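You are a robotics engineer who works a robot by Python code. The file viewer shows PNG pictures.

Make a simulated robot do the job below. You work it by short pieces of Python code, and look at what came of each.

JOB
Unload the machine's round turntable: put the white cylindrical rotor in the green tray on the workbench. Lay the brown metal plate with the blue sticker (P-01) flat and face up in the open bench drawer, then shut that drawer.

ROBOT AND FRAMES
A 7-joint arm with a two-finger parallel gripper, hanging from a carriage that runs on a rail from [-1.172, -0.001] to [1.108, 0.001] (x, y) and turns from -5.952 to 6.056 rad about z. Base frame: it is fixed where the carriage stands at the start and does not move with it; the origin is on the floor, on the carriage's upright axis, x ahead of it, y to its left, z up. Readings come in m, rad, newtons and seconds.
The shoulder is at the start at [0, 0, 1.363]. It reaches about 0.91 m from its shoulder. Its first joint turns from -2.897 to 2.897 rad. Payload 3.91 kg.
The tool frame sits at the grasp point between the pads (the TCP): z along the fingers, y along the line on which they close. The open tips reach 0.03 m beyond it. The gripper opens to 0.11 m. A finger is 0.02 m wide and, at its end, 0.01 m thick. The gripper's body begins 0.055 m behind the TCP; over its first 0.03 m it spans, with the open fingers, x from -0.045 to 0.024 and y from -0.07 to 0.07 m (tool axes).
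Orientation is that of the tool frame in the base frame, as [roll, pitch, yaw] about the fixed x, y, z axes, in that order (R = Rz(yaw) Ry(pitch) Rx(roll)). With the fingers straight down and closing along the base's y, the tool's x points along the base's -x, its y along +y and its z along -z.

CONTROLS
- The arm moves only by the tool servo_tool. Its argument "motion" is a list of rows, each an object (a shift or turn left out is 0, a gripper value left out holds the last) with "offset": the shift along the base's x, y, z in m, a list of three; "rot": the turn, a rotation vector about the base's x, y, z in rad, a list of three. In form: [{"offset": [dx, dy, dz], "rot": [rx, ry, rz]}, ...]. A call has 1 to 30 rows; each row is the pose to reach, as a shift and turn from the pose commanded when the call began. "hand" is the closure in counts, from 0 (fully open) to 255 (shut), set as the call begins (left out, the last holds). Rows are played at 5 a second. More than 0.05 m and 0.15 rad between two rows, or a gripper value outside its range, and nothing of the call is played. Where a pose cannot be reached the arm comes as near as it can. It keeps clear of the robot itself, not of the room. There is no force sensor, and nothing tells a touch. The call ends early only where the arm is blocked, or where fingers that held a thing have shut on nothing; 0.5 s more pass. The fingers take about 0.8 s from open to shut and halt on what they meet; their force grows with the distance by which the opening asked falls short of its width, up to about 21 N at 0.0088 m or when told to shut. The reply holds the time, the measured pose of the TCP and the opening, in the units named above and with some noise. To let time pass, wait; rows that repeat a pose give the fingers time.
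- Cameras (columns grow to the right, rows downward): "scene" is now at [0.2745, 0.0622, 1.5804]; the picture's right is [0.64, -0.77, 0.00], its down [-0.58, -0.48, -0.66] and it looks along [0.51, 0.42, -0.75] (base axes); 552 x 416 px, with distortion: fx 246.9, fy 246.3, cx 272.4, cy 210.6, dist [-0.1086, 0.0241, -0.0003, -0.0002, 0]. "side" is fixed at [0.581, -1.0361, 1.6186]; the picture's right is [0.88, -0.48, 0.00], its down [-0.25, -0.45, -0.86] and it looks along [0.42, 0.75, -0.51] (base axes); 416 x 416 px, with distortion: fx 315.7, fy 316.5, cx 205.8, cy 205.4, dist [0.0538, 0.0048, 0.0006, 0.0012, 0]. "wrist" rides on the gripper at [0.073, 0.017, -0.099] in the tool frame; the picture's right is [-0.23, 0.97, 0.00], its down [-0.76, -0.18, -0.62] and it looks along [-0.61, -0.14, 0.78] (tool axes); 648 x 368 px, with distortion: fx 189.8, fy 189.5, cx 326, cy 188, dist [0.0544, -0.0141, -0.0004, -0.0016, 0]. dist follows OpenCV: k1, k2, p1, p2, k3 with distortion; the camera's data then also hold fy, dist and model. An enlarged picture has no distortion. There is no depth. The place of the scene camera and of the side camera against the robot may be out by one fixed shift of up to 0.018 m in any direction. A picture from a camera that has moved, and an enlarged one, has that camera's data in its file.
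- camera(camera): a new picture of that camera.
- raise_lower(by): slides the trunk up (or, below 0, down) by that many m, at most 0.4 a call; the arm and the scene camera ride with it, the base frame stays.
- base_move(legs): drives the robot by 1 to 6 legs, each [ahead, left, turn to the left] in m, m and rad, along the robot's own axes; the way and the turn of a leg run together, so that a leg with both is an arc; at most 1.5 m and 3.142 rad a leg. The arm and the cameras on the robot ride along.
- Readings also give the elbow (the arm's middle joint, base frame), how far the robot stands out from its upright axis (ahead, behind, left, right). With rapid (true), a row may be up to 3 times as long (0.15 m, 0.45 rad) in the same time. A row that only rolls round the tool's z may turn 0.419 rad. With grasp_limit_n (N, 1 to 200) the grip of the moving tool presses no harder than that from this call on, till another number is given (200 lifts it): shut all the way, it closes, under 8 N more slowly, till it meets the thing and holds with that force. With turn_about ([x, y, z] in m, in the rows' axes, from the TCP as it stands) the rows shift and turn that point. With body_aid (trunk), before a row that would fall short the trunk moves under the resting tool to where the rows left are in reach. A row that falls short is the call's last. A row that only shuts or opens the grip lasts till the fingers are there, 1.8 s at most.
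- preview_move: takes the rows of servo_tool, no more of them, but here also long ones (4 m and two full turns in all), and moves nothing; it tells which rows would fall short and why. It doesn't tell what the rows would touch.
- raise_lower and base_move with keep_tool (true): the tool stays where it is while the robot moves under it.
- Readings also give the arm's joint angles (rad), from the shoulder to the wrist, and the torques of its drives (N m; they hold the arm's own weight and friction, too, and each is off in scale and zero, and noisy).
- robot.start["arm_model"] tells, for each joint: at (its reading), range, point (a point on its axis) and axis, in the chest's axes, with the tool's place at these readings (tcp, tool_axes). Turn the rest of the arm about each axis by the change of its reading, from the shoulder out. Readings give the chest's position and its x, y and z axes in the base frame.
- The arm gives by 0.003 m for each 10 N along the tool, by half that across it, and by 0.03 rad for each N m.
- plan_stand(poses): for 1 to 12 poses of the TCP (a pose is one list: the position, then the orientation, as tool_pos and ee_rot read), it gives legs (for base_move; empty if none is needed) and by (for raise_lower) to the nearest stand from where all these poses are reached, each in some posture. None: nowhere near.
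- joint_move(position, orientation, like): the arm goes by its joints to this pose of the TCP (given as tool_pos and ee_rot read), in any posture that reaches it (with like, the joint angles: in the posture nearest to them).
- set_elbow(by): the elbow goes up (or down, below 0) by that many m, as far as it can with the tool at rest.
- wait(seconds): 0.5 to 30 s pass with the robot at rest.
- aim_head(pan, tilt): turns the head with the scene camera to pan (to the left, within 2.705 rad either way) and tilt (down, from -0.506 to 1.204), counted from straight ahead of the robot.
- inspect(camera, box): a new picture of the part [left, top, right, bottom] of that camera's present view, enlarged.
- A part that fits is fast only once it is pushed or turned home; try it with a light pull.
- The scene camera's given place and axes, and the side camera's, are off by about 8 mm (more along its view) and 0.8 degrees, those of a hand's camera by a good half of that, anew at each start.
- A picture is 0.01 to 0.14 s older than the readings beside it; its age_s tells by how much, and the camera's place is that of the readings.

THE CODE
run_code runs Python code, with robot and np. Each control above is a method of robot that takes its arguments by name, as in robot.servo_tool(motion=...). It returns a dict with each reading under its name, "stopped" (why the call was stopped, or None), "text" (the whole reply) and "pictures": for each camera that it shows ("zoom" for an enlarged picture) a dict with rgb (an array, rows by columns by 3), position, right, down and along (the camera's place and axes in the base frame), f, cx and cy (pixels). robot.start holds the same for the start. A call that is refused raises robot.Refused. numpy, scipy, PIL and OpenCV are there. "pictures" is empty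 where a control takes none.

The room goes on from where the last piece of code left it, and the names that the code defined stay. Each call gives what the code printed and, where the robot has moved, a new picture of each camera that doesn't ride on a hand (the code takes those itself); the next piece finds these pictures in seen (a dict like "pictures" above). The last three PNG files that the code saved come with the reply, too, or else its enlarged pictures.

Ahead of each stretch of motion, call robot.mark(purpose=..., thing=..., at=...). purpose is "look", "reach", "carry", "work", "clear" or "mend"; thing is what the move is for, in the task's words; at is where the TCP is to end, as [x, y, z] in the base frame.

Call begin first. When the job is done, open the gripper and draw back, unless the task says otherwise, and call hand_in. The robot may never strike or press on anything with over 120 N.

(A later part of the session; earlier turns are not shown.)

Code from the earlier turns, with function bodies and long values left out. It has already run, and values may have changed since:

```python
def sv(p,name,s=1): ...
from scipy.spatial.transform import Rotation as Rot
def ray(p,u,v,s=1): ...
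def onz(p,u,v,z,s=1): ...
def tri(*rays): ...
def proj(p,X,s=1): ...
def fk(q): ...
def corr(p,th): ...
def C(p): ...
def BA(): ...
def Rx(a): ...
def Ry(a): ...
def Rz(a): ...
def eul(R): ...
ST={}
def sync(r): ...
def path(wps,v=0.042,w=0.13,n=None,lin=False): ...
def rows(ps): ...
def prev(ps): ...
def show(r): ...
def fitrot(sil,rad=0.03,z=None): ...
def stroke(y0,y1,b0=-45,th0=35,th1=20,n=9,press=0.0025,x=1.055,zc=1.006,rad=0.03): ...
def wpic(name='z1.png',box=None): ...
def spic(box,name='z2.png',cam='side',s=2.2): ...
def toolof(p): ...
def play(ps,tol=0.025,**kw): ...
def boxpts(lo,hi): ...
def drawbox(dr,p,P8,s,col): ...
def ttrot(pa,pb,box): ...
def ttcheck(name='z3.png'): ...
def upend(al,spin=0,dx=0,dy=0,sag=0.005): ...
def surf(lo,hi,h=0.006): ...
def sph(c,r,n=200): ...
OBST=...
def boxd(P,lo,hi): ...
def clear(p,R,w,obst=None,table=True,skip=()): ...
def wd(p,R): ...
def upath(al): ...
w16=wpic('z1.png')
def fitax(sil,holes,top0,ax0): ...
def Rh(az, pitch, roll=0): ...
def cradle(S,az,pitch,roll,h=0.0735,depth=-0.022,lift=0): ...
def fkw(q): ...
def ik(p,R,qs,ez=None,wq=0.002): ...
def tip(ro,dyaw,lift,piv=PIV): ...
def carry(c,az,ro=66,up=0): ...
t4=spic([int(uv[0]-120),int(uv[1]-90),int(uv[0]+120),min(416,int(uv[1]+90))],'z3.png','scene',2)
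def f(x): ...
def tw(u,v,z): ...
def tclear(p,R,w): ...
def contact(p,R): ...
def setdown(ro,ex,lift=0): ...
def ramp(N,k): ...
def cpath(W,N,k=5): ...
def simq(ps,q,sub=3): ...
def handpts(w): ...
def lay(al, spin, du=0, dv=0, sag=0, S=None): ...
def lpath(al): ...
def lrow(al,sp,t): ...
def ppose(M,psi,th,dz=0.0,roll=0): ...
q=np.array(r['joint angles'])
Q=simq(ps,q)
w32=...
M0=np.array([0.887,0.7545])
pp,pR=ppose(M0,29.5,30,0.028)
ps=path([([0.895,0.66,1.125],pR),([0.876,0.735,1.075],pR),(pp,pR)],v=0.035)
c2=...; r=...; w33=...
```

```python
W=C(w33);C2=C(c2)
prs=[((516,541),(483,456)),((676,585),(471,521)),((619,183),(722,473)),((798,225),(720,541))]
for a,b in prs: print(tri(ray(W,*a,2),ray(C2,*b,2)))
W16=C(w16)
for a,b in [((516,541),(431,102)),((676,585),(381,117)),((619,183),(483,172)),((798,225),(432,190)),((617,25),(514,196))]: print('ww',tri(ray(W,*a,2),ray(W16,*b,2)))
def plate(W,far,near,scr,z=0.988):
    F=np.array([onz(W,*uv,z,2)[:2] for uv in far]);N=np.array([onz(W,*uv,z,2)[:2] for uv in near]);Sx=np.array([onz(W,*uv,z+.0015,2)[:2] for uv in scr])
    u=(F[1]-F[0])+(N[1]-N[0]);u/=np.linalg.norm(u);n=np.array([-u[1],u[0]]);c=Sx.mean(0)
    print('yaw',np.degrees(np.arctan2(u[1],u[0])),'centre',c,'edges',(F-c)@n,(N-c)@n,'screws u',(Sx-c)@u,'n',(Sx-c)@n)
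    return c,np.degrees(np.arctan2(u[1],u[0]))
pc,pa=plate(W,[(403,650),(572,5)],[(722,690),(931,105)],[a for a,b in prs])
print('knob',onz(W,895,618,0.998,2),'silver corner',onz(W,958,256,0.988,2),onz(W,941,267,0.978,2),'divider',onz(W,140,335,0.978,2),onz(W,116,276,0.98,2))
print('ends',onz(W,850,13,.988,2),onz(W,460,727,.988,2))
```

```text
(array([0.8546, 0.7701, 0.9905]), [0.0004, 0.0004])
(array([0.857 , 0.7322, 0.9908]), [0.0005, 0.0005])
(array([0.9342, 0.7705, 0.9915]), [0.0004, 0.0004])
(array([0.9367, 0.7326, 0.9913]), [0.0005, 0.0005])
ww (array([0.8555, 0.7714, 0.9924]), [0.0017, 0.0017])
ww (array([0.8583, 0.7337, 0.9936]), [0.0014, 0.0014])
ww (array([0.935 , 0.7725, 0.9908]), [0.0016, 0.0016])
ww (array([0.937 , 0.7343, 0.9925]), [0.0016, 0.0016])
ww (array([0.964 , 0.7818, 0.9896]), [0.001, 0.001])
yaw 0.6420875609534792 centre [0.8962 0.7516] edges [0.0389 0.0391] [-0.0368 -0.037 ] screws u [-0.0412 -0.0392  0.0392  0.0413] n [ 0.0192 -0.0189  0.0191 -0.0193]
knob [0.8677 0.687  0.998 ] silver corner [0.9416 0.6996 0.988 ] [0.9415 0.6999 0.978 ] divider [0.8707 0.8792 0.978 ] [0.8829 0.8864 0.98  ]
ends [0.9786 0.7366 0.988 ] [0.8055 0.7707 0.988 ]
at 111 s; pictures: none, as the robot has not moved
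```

```python
ST['p']=ST['p']+np.array([-0.0004,0,0.002])
M0=np.array([0.8905,0.7526]);M1=np.array([0.865,0.765]);DZ=0.0038
print('roll sign: near finger dz',(ppose(M0,30,30,0,1)[1]@[0,.055,0])[2],ppose(M0,30,30,0,1)[1]@[0,1,0])
ps=[ppose(M0,29.5,30,.022),ppose(M0,29.5,29.5,.013),ppose(M0,29.5,29,.007,.4),ppose(M0,30.5,27.5,DZ,.7)]
for psi in (33,37,41,46,52,58,64,70,75,79,81.5,82.3):
    t=np.clip((psi-38)/44.3,0,1);M=M0+(M1-M0)*t
    th=max(18.3,np.degrees(np.arcsin((M[1]-0.6985)/(0.235*np.sin(np.radians(psi))))))
    ps.append(ppose(M,psi,th,DZ,.7))
for psi,th in ((80,18.5),(74,19),(67,19.5),(60,20.5),(53,22),(48,23.5),(45,24.5)): ps.append(ppose(M1,psi,th,DZ,.7*(psi-45)/37))
print([wd(*x) for x in ps],min(clear(p,R,.11,skip=('f+','f-')) for p,R in ps))
robot.mark(purpose='work',thing='brown metal plate with the blue sticker (P-01)',at=[float(x) for x in ps[-1][0]])
if max(wd(*x) for x in ps)<0.7005 and prev(ps):
    r=play(ps)
    c3=spic([217,160,327,243],'z2.png','scene',2)
    w34=wpic('z1.png',box=[130,0,530,227]);tp,tR=toolof(w34);print(tp,ST['p'],Rot.from_matrix(tR@ST['R'].T).as_rotvec())
```

```text
roll sign: near finger dz -0.0009598823540505931 [ 0.4999 -0.8659 -0.0175]
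[0.695, 0.696, 0.6957, 0.6959, 0.6969, 0.6973, 0.6977, 0.6981, 0.6985, 0.6962, 0.6947, 0.6939, 0.6939, 0.6943, 0.6947, 0.6949, 0.6942, 0.6932, 0.6938, 0.6942, 0.695, 0.6956, 0.6965] (0.004, 'f+', 'silver')
preview: every row is in reach
stopped None | t 116.3 pos [0.8559, 0.7546, 1.0116] rot [-3.139, -0.425, 0.785] w 0.1098 
 q [-1.306, 1.562, -1.623, 0.539, -1.908, 1.328, 1.103] tau [1.46, 26.52, 5.73, -1.87, -0.17, -0.44, 0.18] 
 elbow [0.8523, 0.3506, 1.2101] chest [0.7919, 0.0, 1.215]
  joints allow a turn about the tool's z of : [1.92, -4.014]
 err [-0.0003 -0.0016 -0.0011] [-0.0002  0.0035  0.0007]
[0.8575 0.7554 1.0107] [0.8562 0.7562 1.0127] [0.002  0.0041 0.0042]
at 116 s; pictures: scene, side, z2.png, z1.png
```

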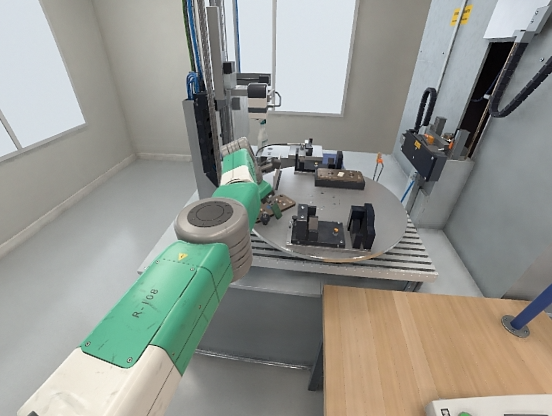

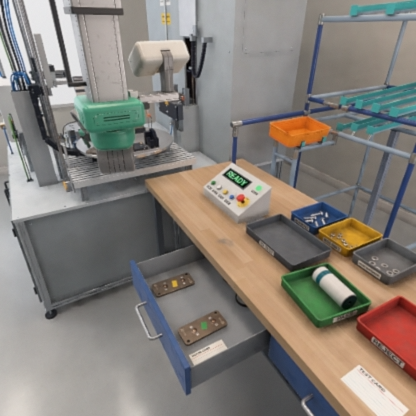

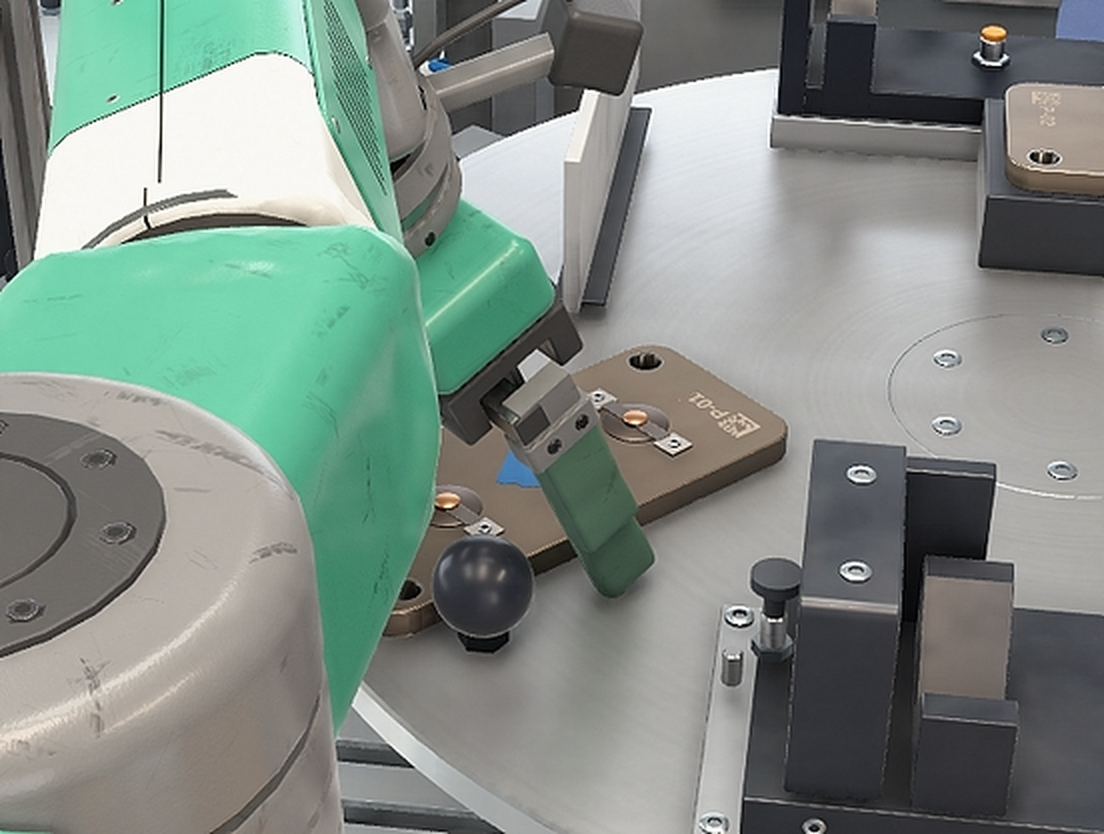

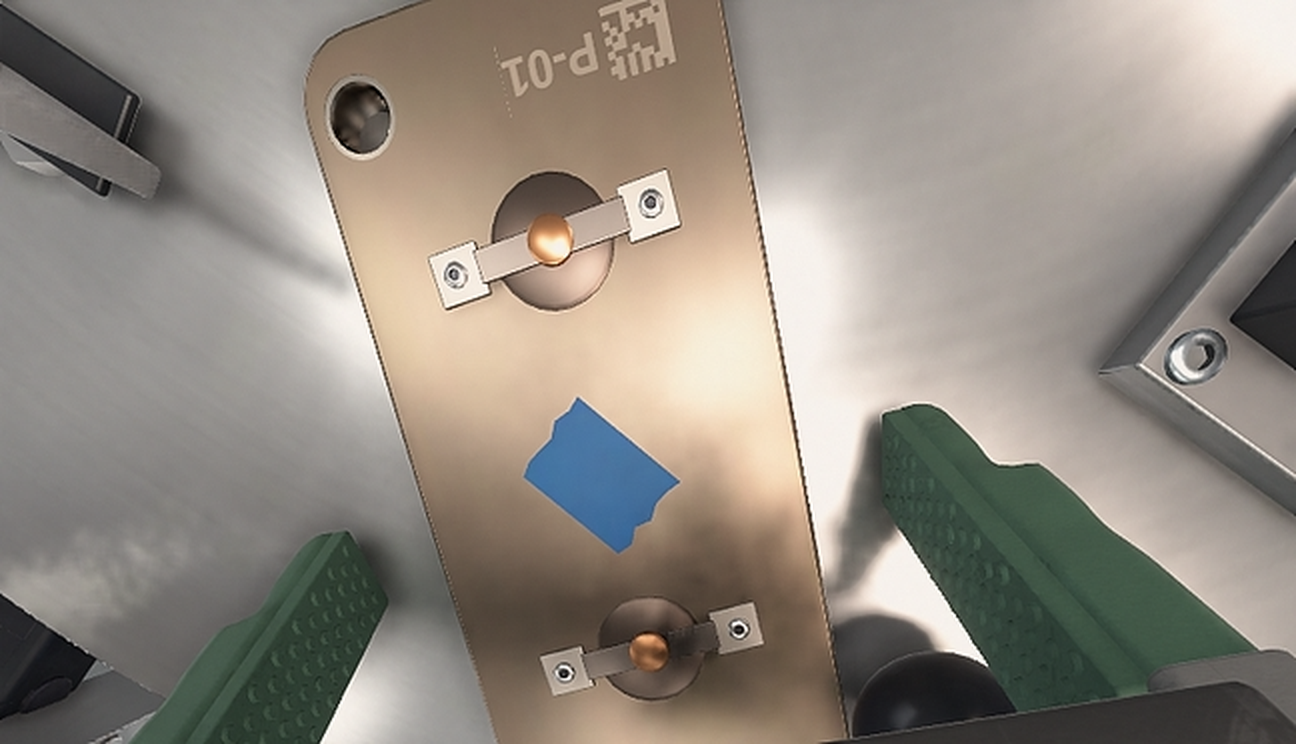

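```python
W=C(w34)
for z in (0.988,0.989):
    pc,pa=plate(W,[(495,735),(316,160)],[(846,730),(724,20)],[(564,673),(739,629),(455,274),(650,203)],z)
print('silver',onz(W,1100,373,0.978,2))
for uv,(sx,sy) in [((883,412),(1,1)),((883,508),(-1,1)),((348,531),(1,-1)),((389,600),(-1,-1))]:
    X=tp+tR@np.array([sx*.0096,sy*.055,.03]);print(X,proj(W,X,2),uv)
u=np.array([np.cos(np.radians(pa)),np.sin(np.radians(pa))]);n=np.array([-u[1],u[0]])
com=pc-0.004*u+0.001*n;m=(tp+0.03*tR[:,2]);print('com',com,'tips mid',m,'along',(com-m[:2])@u,'across',(com-m[:2])@n,'knob',(np.array([.8677,.688])-com)@n)
```

```text
yaw 46.489589965008285 centre [0.8753 0.7712] edges [0.0386 0.039 ] [-0.0366 -0.037 ] screws u [-0.0409 -0.039   0.039   0.0409] n [ 0.019  -0.019   0.0188 -0.0189]
yaw 46.48958996500828 centre [0.8754 0.7711] edges [0.0383 0.0387] [-0.0363 -0.0367] screws u [-0.0406 -0.0387  0.0387  0.0406] n [ 0.0189 -0.0188  0.0187 -0.0187]
silver [0.9408 0.7004 0.978 ]
[0.9114 0.7318 0.9871] [[882.986  412.4105]] (883, 412)
[0.8991 0.7194 0.9792] [[882.3988 501.3434]] (883, 508)
[0.8333 0.8092 0.9876] [[348.2068 530.1334]] (348, 531)
[0.821  0.7968 0.9796] [[389.7286 600.7586]] (389, 600)
com [0.8719 0.7689] tips mid [0.8662 0.7643 0.9834] along 0.007319771013993654 across -0.0009872997900909975 knob -0.05264080767946643
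at 116 s; pictures: none, as the robot has not moved
```

```python
gp,gR=ppose([0.8722,0.7715],46.3,25.4,DZ)
print(wd(gp,gR))
robot.mark(purpose='reach',thing='brown metal plate with the blue sticker (P-01)',at=[float(x) for x in gp])
r=play(path([(gp,gR)],v=0.01,n=2))
r=play([(gp,gR)],hand=255)
w35=wpic('z3.png',box=[130,0,530,227]);tp,tR=toolof(w35);print(tp,ST['p'],Rot.from_matrix(tR@ST['R'].T).as_rotvec());TPg,TRg=tp,tR
if 0.071<r['gripper_width']<0.079:
    robot.mark(purpose='carry',thing='brown metal plate with the blue sticker (P-01)',at=[0.93,-0.224,0.67])
    ps=[(gp+d,gR) for d in [(-.002,0,.002),(-.006,0,.005),(-.009,0,.010),(-.011,-.001,.018),(-.012,-.002,.024)]]
    r=play(ps)
    c3=spic([217,160,327,243],'z2.png','scene',2)
    w36=wpic('z1.png',box=[130,0,530,227]);tp,tR=toolof(w36);print(tp,ST['p'],Rot.from_matrix(tR@ST['R'].T).as_rotvec())
```

```text
0.6989
stopped None | t 117.0 pos [0.8647, 0.7604, 1.0113] rot [3.14, -0.438, 0.807] w 0.1099 
 q [-1.326, 1.559, -1.623, 0.482, -1.908, 1.304, 1.052] tau [1.94, 25.85, 4.71, -2.01, -0.3, -0.7, 0.12] 
 elbow [0.8456, 0.3545, 1.2072] chest [0.7917, -0.0001, 1.215]
  joints allow a turn about the tool's z of : [1.92, -4.014]
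 err [ 0.0014 -0.0018 -0.0014] [-0.0048  0.0026 -0.0018]
stopped None | t 118.1 pos [0.8632, 0.7617, 1.0106] rot [-3.141, -0.441, 0.807] w 0.0769 
 q [-1.328, 1.559, -1.625, 0.478, -1.909, 1.3, 1.049] tau [3.66, 25.46, 4.56, -2.41, -0.27, -0.04, 0.21] 
 elbow [0.8455, 0.3542, 1.2097] chest [0.7917, 0.0003, 1.215]
  joints allow a turn about the tool's z of : [1.92, -4.014]
 err [-0.0001 -0.0005 -0.0021] [-0.0013  0.002  -0.0008]
[0.8636 0.7617 1.0103] [0.8633 0.7622 1.0127] [0.0003 0.0008 0.0011]
stopped None | t 119.9 pos [0.8533, 0.7604, 1.0353] rot [-3.14, -0.442, 0.806] w 0.0769 
 q [-1.342, 1.592, -1.618, 0.482, -1.901, 1.339, 1.054] tau [1.86, 30.03, 5.57, -1.8, -0.63, -0.77, 0.19] 
 elbow [0.839, 0.3546, 1.218] chest [0.7919, -0.0005, 1.2149]
  joints allow a turn about the tool's z of : [1.92, -4.014]
 err [ 0.002   0.0002 -0.0014] [ 0.      0.0019 -0.0014]
[0.8541 0.7601 1.0339] [0.8513 0.7602 1.0367] [-0.0013  0.0017 -0.0008]
at 120 s; pictures: scene, side, z3.png, z2.png, z1.png
```

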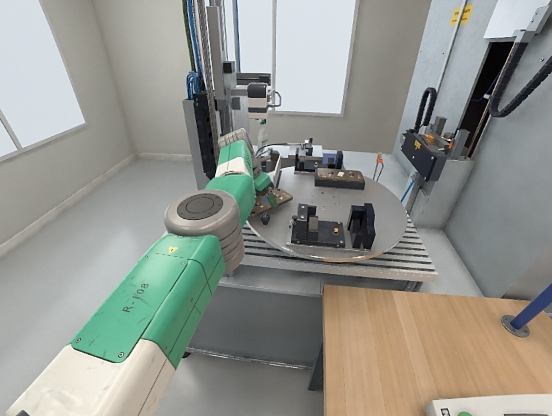

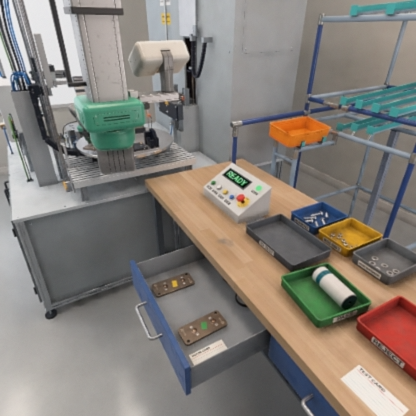

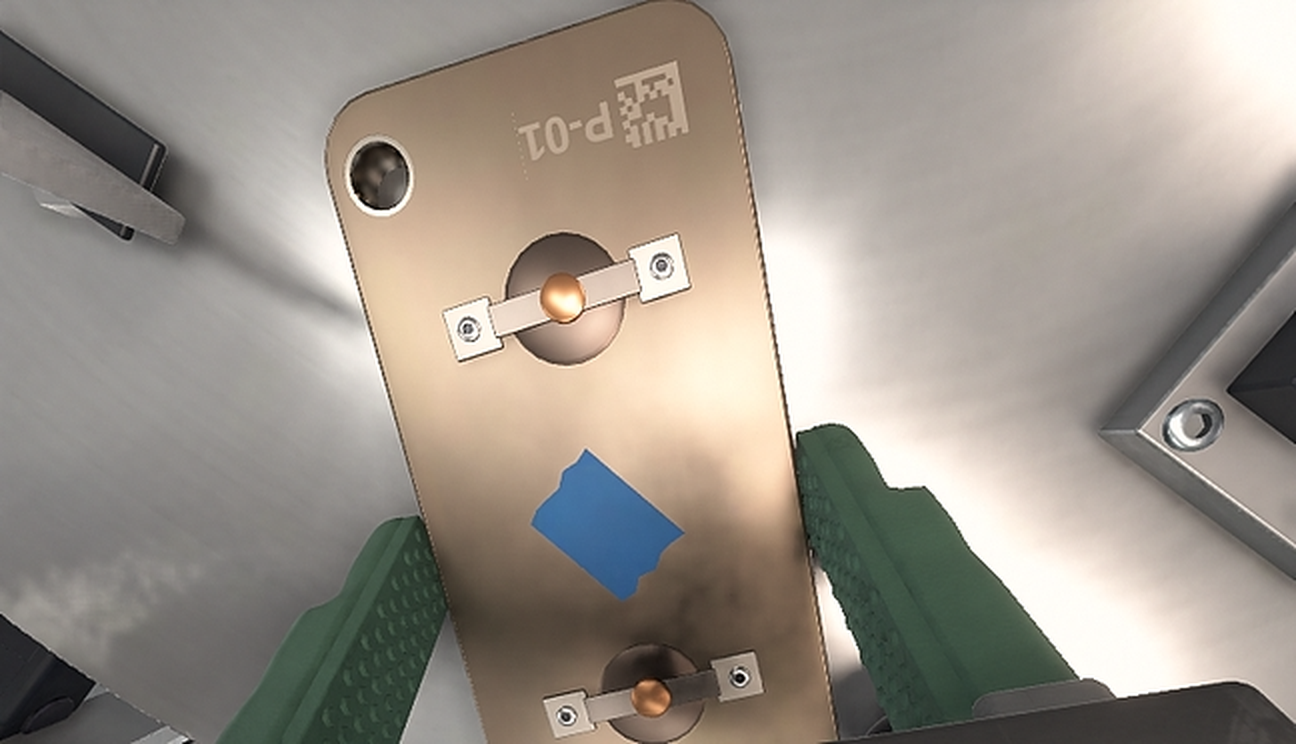

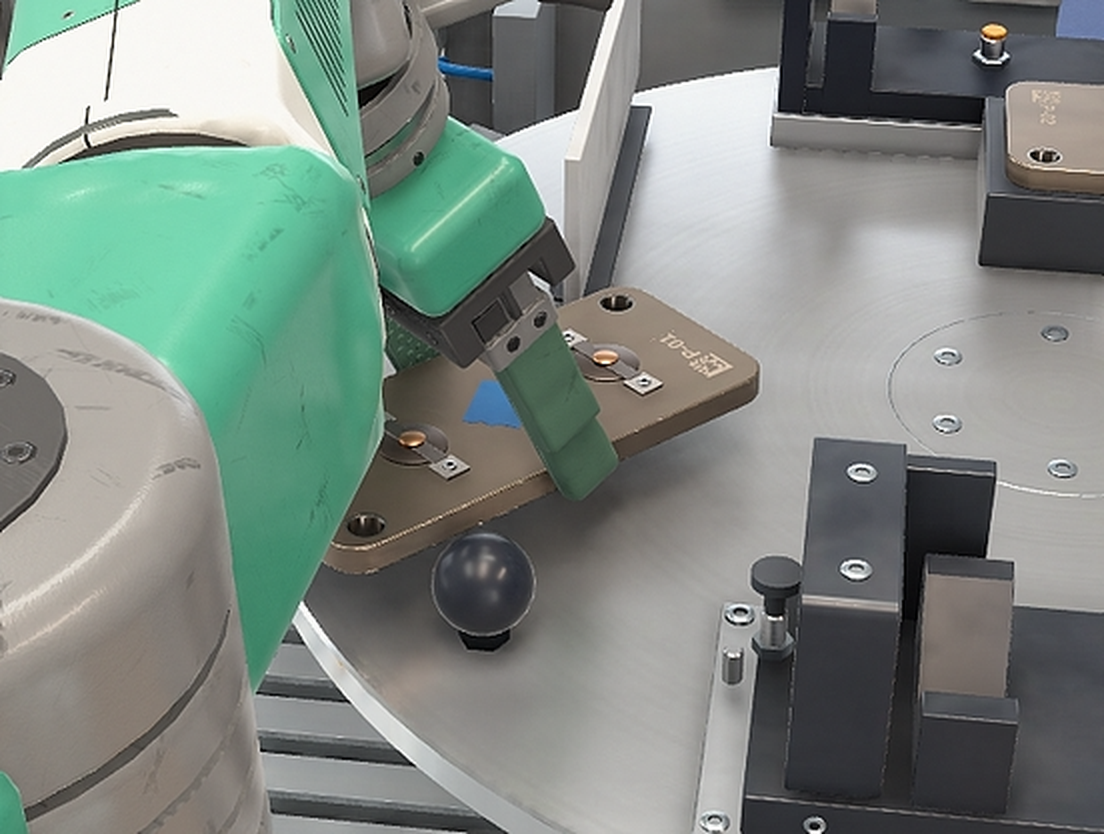

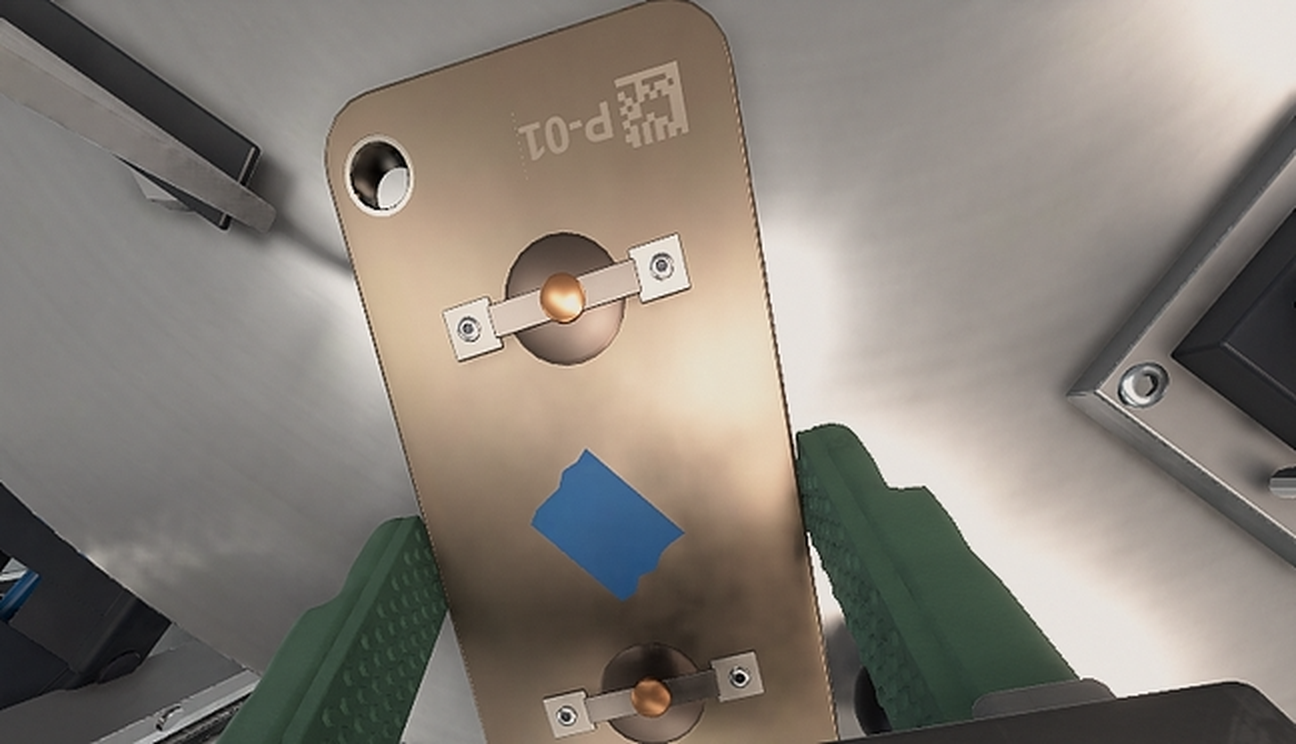

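```python
def pR_(psi): return Rz(psi-46.3)@gR
ps=path([(gp+[-.015,-.008,.052],gR),(gp+[-.025,-.07,.078],pR_(45)),(gp+[-.025,-.17,.085],pR_(40)),([0.85,0.47,1.085],pR_(30))],v=0.035)
PL=(surf((-.09,-.039,0),(.086,.039,.012))@Rz(46.4).T+[0.8725,0.771,0.978]-TPg)@TRg
def pcl(p,R,O): return min((round(float(boxd(p+PL@R.T,*b)),4),k) for k,b in O.items())
print(min(clear(p,R,.077) for p,R in ps[1:]),[pcl(p,R,OBST) for p,R in ps[:7]],max(wd(*x) for x in ps))
if prev(ps):
    r=play(ps)
    r=robot.base_move(legs=[[-0.37,0,0]],keep_tool=True);show(r);sync(r)
    w37=wpic('z1.png',box=[130,0,530,227]);tp,tR=toolof(w37);print(tp,ST['p'],Rot.from_matrix(tR@ST['R'].T).as_rotvec())
```

```text
(0.0297, 'f+', 'knob') [(0.007, 'knob'), (0.0216, 'divider'), (0.0405, 'knob'), (0.0378, 'thumb'), (0.0224, 'thumb'), (0.0234, 'lblock'), (0.0221, 'lblock')] 0.6955
preview: every row is in reach
stopped None | t 122.6 pos [0.8517, 0.4702, 1.0833] rot [3.141, -0.443, 0.527] w 0.0769 
 q [-0.607, 1.798, -1.562, 2.037, -1.745, 1.705, 2.094] tau [1.54, 18.32, 11.25, -3.58, -0.61, 0.06, 0.22] 
 elbow [1.0541, 0.2264, 1.2912] chest [0.7928, 0.0002, 1.2119]
  joints allow a turn about the tool's z of : [0.873, -4.712]
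 err [ 0.0017  0.0002 -0.0017] [-0.0006  0.      0.0031]
stopped None | t 130.6 pos [0.8545, 0.4702, 1.0831] rot [-3.142, -0.443, 0.522] w 0.0769 
 q [-0.131, 1.73, -1.592, 1.529, -1.817, 1.374, 1.169] tau [1.66, 22.42, 11.81, -3.1, -0.76, -0.7, 0.15] 
 elbow [0.7661, 0.0791, 1.2671] chest [0.4226, 0.0, 1.212]
[0.8551 0.4687 1.0825] [0.8545 0.4702 1.0831] [-0.003   0.0015  0.0022]
at 131 s; pictures: scene, side, z1.png
```

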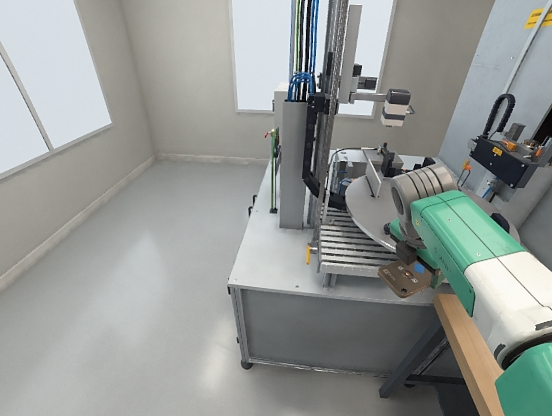

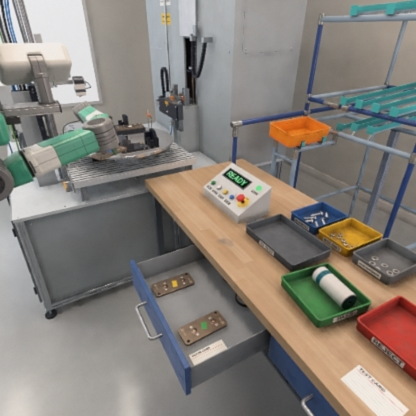

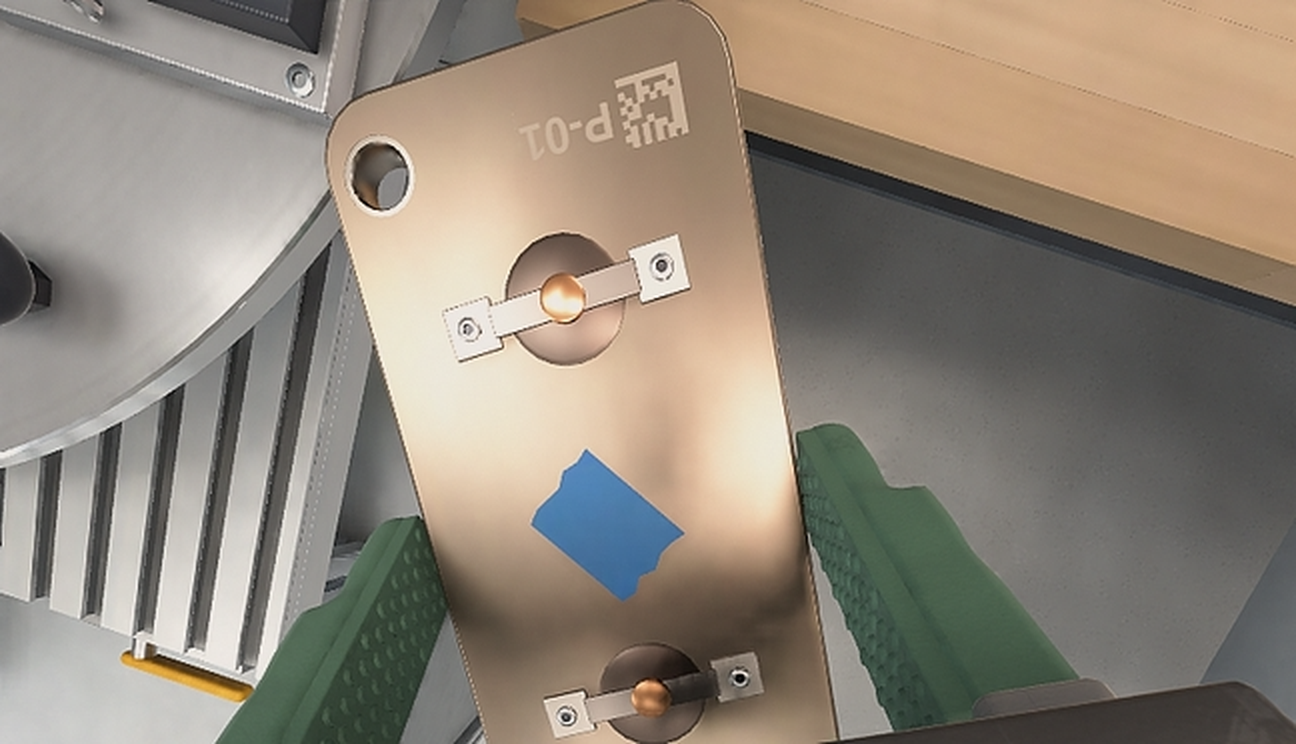

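```python
DR={'front':((.782,-.53,.61),(.803,.008,.753)),'side+':((.80,-.022,.62),(1.3,-.005,.742)),'side-':((.80,-.52,.62),(1.3,-.50,.742)),'bench':((1.065,-1.7,.755),(1.77,.63,.798)),
'py':((.844,-.14,.63),(1.022,-.06,.651)),'pg':((.85,-.387,.63),(1.026,-.308,.651)),'handle':((.735,-.35,.68),(.79,-.17,.71))}
RP=Rz(-46.4)@TRg
tgt=np.array([0.9265,-0.224,0.669])
ps=path([([0.90,0.15,0.99],Rz(14)@RP),([0.925,-0.14,0.87],RP),([0.9265,-0.218,0.79],RP),(tgt+[0,0,0.04],RP)],v=0.043)
r=ST['r'];ch=np.array(r['chest position']);CA=np.array(r['chest axes']).T;Q=simq(ps,np.array(r['joint angles']))
for qq in Q[::4]: print(qq.round(2),fkw(qq)[2][3].round(3))
print(len(ps),min(clear(p,R,.077,DR,False) for p,R in ps),min(pcl(p,R,DR) for p,R in ps))
robot.mark(purpose='carry',thing='brown metal plate with the blue sticker (P-01)',at=[float(x) for x in tgt])
if prev(ps):
    r=play(ps)
    w38=wpic('z1.png');tp,tR=toolof(w38);print(tp,ST['p'],Rot.from_matrix(tR@ST['R'].T).as_rotvec())
    d1=spic([120,240,280,400],'z2.png')
```

```text
[-0.08  1.73 -1.59  1.58 -1.82  1.37  1.19] [0.771 0.062 1.267]
[ 0.34  1.7  -1.64  1.94 -1.91  1.33  1.3 ] [ 0.768 -0.085  1.254]
[ 0.74  1.65 -1.74  2.11 -2.02  1.22  1.25] [ 0.708 -0.214  1.232]
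[ 1.08  1.6  -1.88  2.07 -2.1   1.04  1.06] [ 0.619 -0.299  1.211]
[ 1.26  1.51 -2.03  1.81 -2.1   0.8   0.8 ] [ 0.56  -0.328  1.174]
[ 1.21  1.3  -2.16  1.47 -2.16  0.59  0.65] [ 0.567 -0.305  1.095]
21 (0.0448, 'f+', 'pg') (0.0397, 'bench')
preview: every row is in reach
stopped None | t 135.3 pos [0.9253, -0.2248, 0.7076] rot [3.135, -0.439, 0.003] w 0.0769 
 q [1.216, 1.286, -2.154, 1.471, -2.166, 0.604, 0.644] tau [2.23, 21.06, 10.73, 0.19, -0.25, -0.94, 0.22] 
 elbow [0.5675, -0.3042, 1.0948] chest [0.4225, 0.0003, 1.2121]
  joints allow a turn about the tool's z of : [3.142, -4.189]
 err [-0.0012 -0.0008 -0.0014] [-0.0068  0.004   0.0009]
[ 0.9253 -0.2268  0.7075] [ 0.9265 -0.224   0.709 ] [-0.0069  0.0016  0.0009]
at 135 s; pictures: scene, side, z1.png, z2.png
```

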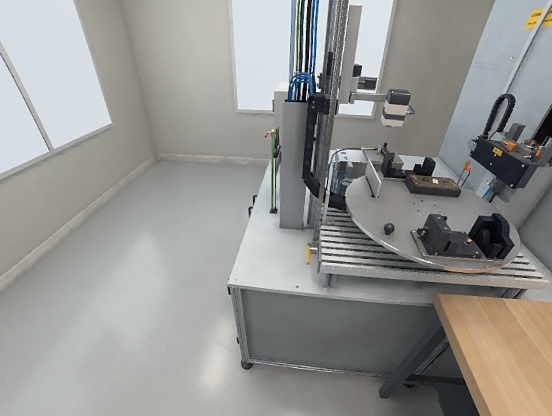

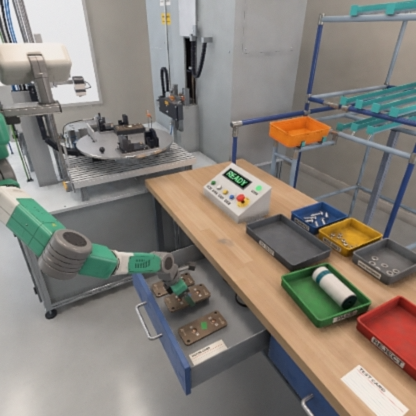

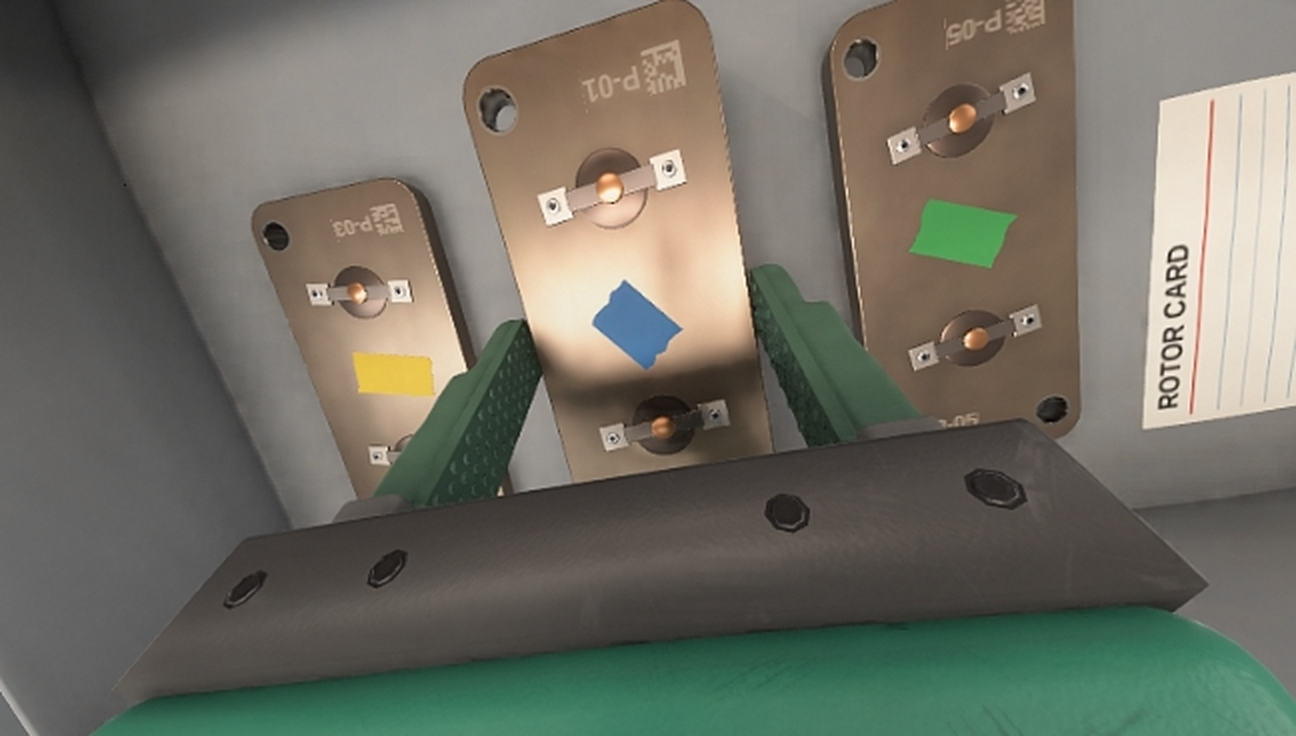

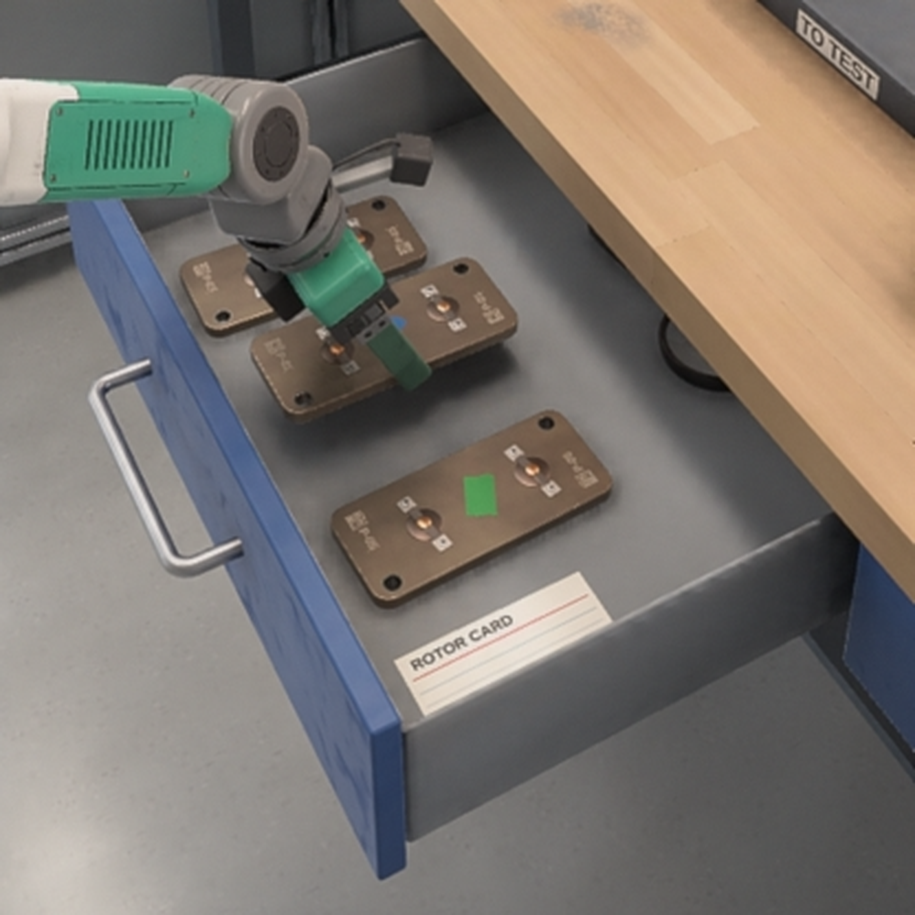

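```python
W=C(w38);D1=C(d1)
zs=[]
for a,b in [((861,58),(546,423)),((1052,408),(392,582)),((276,236),(379,205))]:
    x=tri(ray(W,*a,2),ray(D1,*b,2.2));print(x);zs.append(x[0][2])
print('card',tri(ray(W,1161,101,2),ray(D1,580,572,2.2)),tri(ray(W,1143,429,2),ray(D1,394,659,2.2)))
print('held hole',tri(ray(W,497,109,2),ray(D1,461,268,2.2)),'expected top',tp[2]-(TPg[2]-0.9888))
drop=tri(ray(W,497,109,2),ray(D1,461,268,2.2))[0][2]-np.mean(zs);print('drop',drop)
# handle
T4=C(t4)
print('handle ends',tri(ray(D1,97,390,2.2),ray(T4,824,450,2)),tri(ray(D1,174,567,2.2),ray(T4,741,240,2)))
o,d=ray(D1,846,660,2.2);print('next drawer front corner',[o+d*(z-o[2])/d[2] for z in (0.61,0.62)])
o,d=ray(D1,378,880,2.2);print('front bottom',o+d*(-0.527-o[1])/d[1],onz(D1,371,733,0.7514,2.2))
```

```text
(array([ 1.0076, -0.3185,  0.6493]), [0.0006, 0.0006])
(array([ 0.865 , -0.3793,  0.6482]), [0.0015, 0.0015])
(array([ 1.0081, -0.0574,  0.6313]), [0.0009, 0.0009])
card (array([ 0.972 , -0.4215,  0.6387]), [0.0002, 0.0002]) (array([ 0.8454, -0.4205,  0.6391]), [0.0011, 0.0011])
held hole (array([ 1.0059, -0.2004,  0.6892]), [0.0003, 0.0003]) expected top 0.6860340654404616
drop 0.04626666666666679
handle ends (array([ 0.7445, -0.1854,  0.6912]), [0.0008, 0.0008]) (array([ 0.7425, -0.3369,  0.6908]), [0.0003, 0.0003])
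next drawer front corner [array([ 1.0934, -0.5339,  0.61  ]), array([ 1.0882, -0.539 ,  0.62  ])]
front bottom [ 0.7825 -0.527   0.6294] [ 0.7849 -0.5233  0.7514]
at 135 s; pictures: none, as the robot has not moved
```

```python
p0=ST['p'].copy();R1=Rot.from_rotvec([0.006,-0.002,0]).as_matrix()@ST['R']
ps=[(p0+[0.001,0.002,-d],R1) for d in (.006,.016,.026,.033,.037,.0395)]
r=play(ps)
w39=wpic('z1.png');tp,tR=toolof(w39);print(tp,ST['p'],Rot.from_matrix(tR@RP.T).as_rotvec())
d2=spic([140,260,240,360],'z2.png')
```

```text
stopped None | t 136.7 pos [0.9275, -0.222, 0.6707] rot [-3.14, -0.446, -0.002] w 0.0769 
 q [1.18, 1.208, -2.166, 1.363, -2.182, 0.55, 0.618] tau [2.23, 19.41, 9.26, 0.0, -0.39, -1.07, 0.32] 
 elbow [0.5739, -0.2887, 1.067] chest [0.4226, 0.0003, 1.2122]
  joints allow a turn about the tool's z of : [3.142, -4.189]
 err [0.     0.     0.0012] [-0.0054 -0.001  -0.0006]
[ 0.9279 -0.2231  0.6705] [ 0.9275 -0.222   0.6695] [ 0.0019 -0.0023  0.0002]
at 137 s; pictures: scene, side, z1.png, z2.png
```

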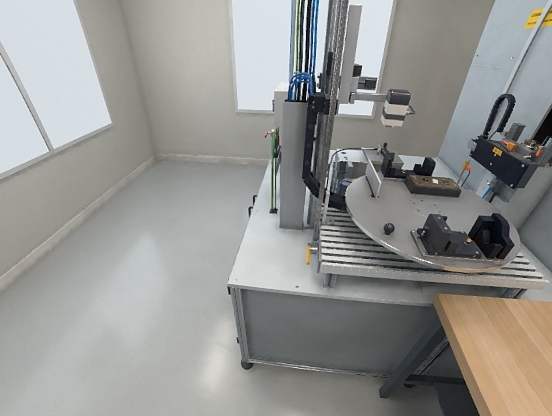

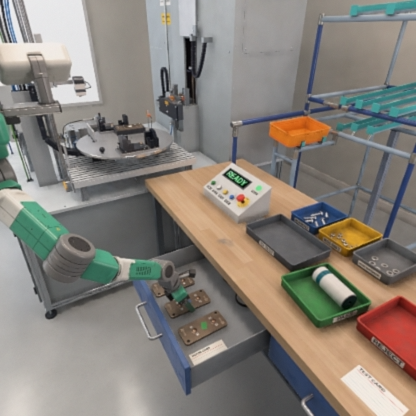

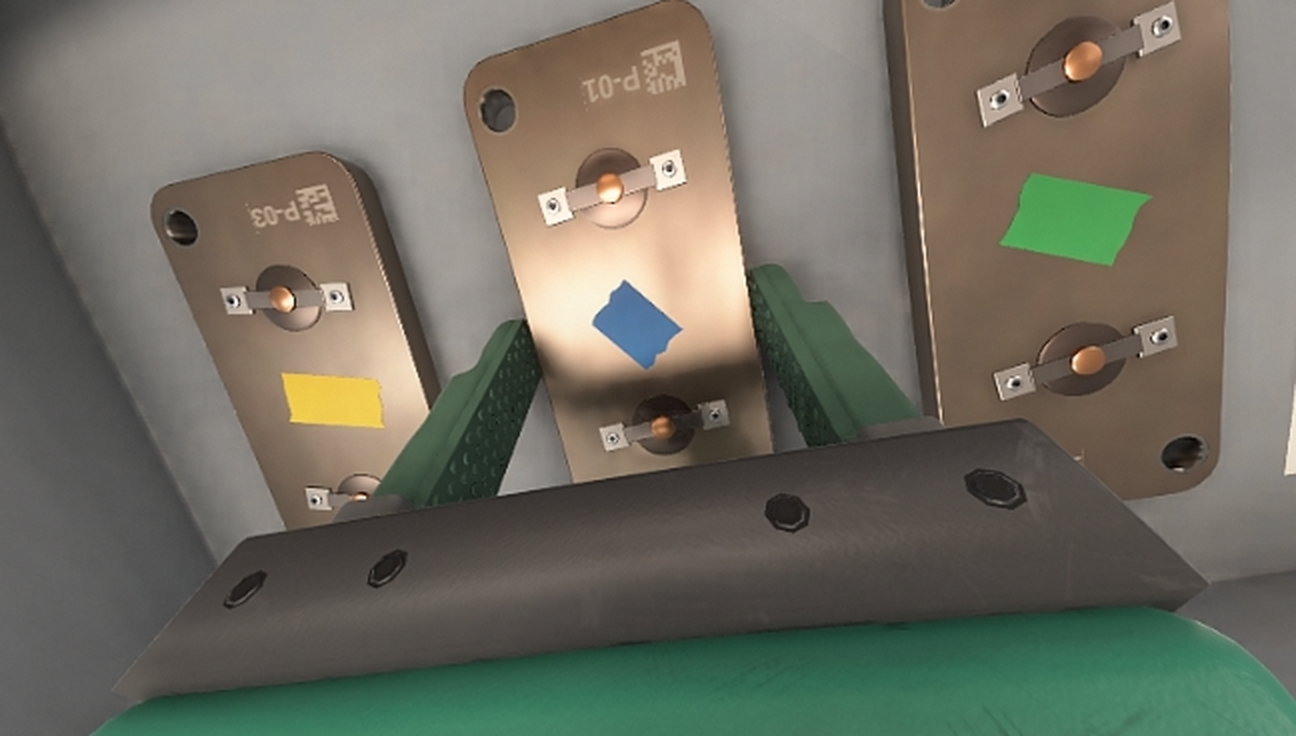

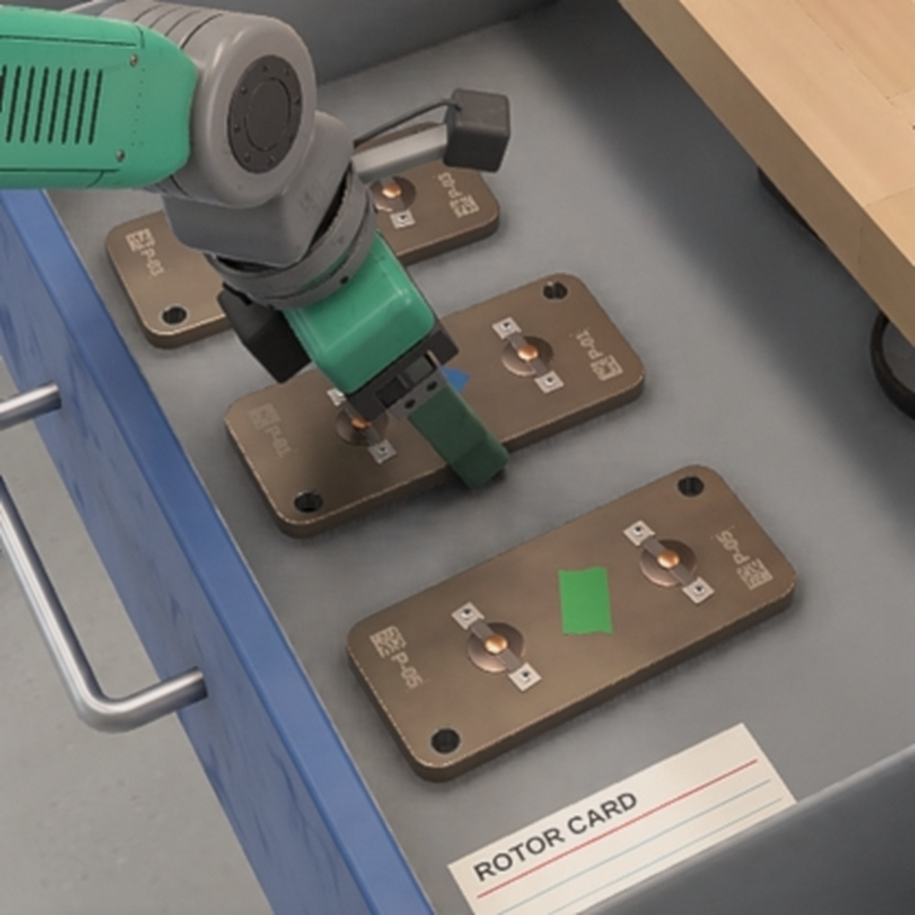

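```python
W9=C(w39)
for a,b in [((1052,408),(1185,453)),((276,236),(179,227)),((1021,91),(1161,25)),((904,146),(1000,99)),((318,293),(234,300)),((400,290),(337,296)),((924,356),(1015,382)),((1028,320),(1161,336))]:
    print(tri(ray(W,*a,2),ray(W9,*b,2)))
print('held top',tp[2]-(TPg[2]-0.988))
def sp(Wc,a,b,z): return np.linalg.norm(onz(Wc,*a,z,2)-onz(Wc,*b,z,2))
print(sp(W9,(553,206),(716,414),.649),sp(W9,(1000,99),(1161,336),.649),sp(W9,(669,168),(613,438),.649),sp(W9,(1161,25),(1015,382),.649),sp(W9,(337,296),(317,498),.649))
```

```text
(array([ 0.8676, -0.3778,  0.6508]), [0.0, 0.0])
(array([ 1.0017, -0.0778,  0.6501]), [0.0002, 0.0002])
(array([ 0.9849, -0.3689,  0.6486]), [0.0002, 0.0002])
(array([ 0.977 , -0.33  ,  0.6512]), [0.0002, 0.0002])
(array([ 0.9757, -0.0859,  0.6503]), [0.0, 0.0])
(array([ 0.97  , -0.1206,  0.6476]), [0.0, 0.0])
(array([ 0.8979, -0.334 ,  0.6495]), [0.0002, 0.0002])
(array([ 0.9053, -0.3697,  0.6509]), [0.0002, 0.0002])
held top 0.6481912686517253
0.0869116744680603 0.08330240493100481 0.09061825163415693 0.09347403297386242 0.08244075873160263
at 137 s; pictures: none, as the robot has not moved
```

```python
p0,R0=ST['p'].copy(),ST['R'].copy()
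robot.mark(purpose='clear',thing='brown metal plate with the blue sticker (P-01)',at=[0.885,-0.228,0.80])
r=play([(p0,R0)],hand=32)
r=play(path([(p0+[-0.004,0,0.045],R0),([0.885,-0.228,0.80],R0)],v=0.04))
w40=wpic('z1.png');d3=spic([120,240,280,400],'z2.png')
RQ=Rh(8,55)
def push(xf,z=0.712): return np.array([xf,-0.261,z])-RQ@np.array([0.01,0.007,0.03]),RQ
pa_=path([([0.80,-0.245,0.825],Rh(4,60)),([0.735,-0.26,0.80],RQ),push(0.768,0.722)],v=0.04)
pb_=[push(x) for x in np.linspace(0.78,1.083,12)]
Q=simq(pa_+pb_,np.array(r['joint angles']))
for qq in Q[::3]: print(qq.round(2),fkw(qq)[2][3].round(3))
DR['handle']=((.736,-.345,.684),(.751,-.178,.698))
print(min(clear(p,R,.04,DR,False) for p,R in pa_),clear(*push(0.784),0,{'h':DR['handle']},False),clear(*push(1.086),0,{'b':DR['bench']},False))
prev(pa_+pb_)
```

```text
stopped None | t 137.5 pos [0.9279, -0.2219, 0.6707] rot [-3.139, -0.445, -0.005] w 0.0951 
 q [1.18, 1.208, -2.166, 1.361, -2.178, 0.55, 0.618] tau [1.92, 17.51, 7.51, -1.16, 0.17, -0.55, 0.2] 
 elbow [0.5739, -0.2887, 1.067] chest [0.4227, 0.0004, 1.2122]
  joints allow a turn about the tool's z of : [3.142, -4.189]
 err [0.0004 0.0001 0.0012] [-0.0045 -0.     -0.0032]
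stopped None | t 139.1 pos [0.8846, -0.2284, 0.7998] rot [-3.134, -0.444, -0.004] w 0.0958 
 q [1.379, 1.473, -2.115, 1.799, -2.135, 0.696, 0.71] tau [1.34, 18.77, 9.79, -0.63, 0.0, -0.79, 0.14] 
 elbow [0.5169, -0.339, 1.1575] chest [0.4227, 0.0002, 1.2121]
  joints allow a turn about the tool's z of : [3.142, -4.363]
 err [-0.0004 -0.0004 -0.0002] [ 0.      0.001  -0.0001]
[ 1.44  1.5  -2.12  1.86 -2.16  0.69  0.71] [ 0.498 -0.346  1.166]
[ 1.79  1.55 -2.25  2.1  -2.33  0.49  0.59] [ 0.371 -0.353  1.183]
[ 1.82  1.39 -2.35  1.94 -2.46  0.38  0.51] [ 0.361 -0.341  1.122]
[ 1.63  1.35 -2.28  1.79 -2.38  0.38  0.53] [ 0.426 -0.342  1.109]
[ 1.39  1.36 -2.24  1.58 -2.21  0.34  0.52] [ 0.51  -0.333  1.115]
[ 1.09  1.42 -2.31  1.3  -1.81  0.22  0.36] [ 0.604 -0.298  1.133]
[ 0.91  1.26 -2.07  0.89 -1.34  0.39 -0.25] [ 0.65  -0.246  1.086]
(0.0109, 'f+', 'front') (0.0134, 'f-', 'h') (0.0065, 'f+', 'b')
preview: every row is in reach
at 139 s; pictures: scene, side, z1.png, z2.png
```

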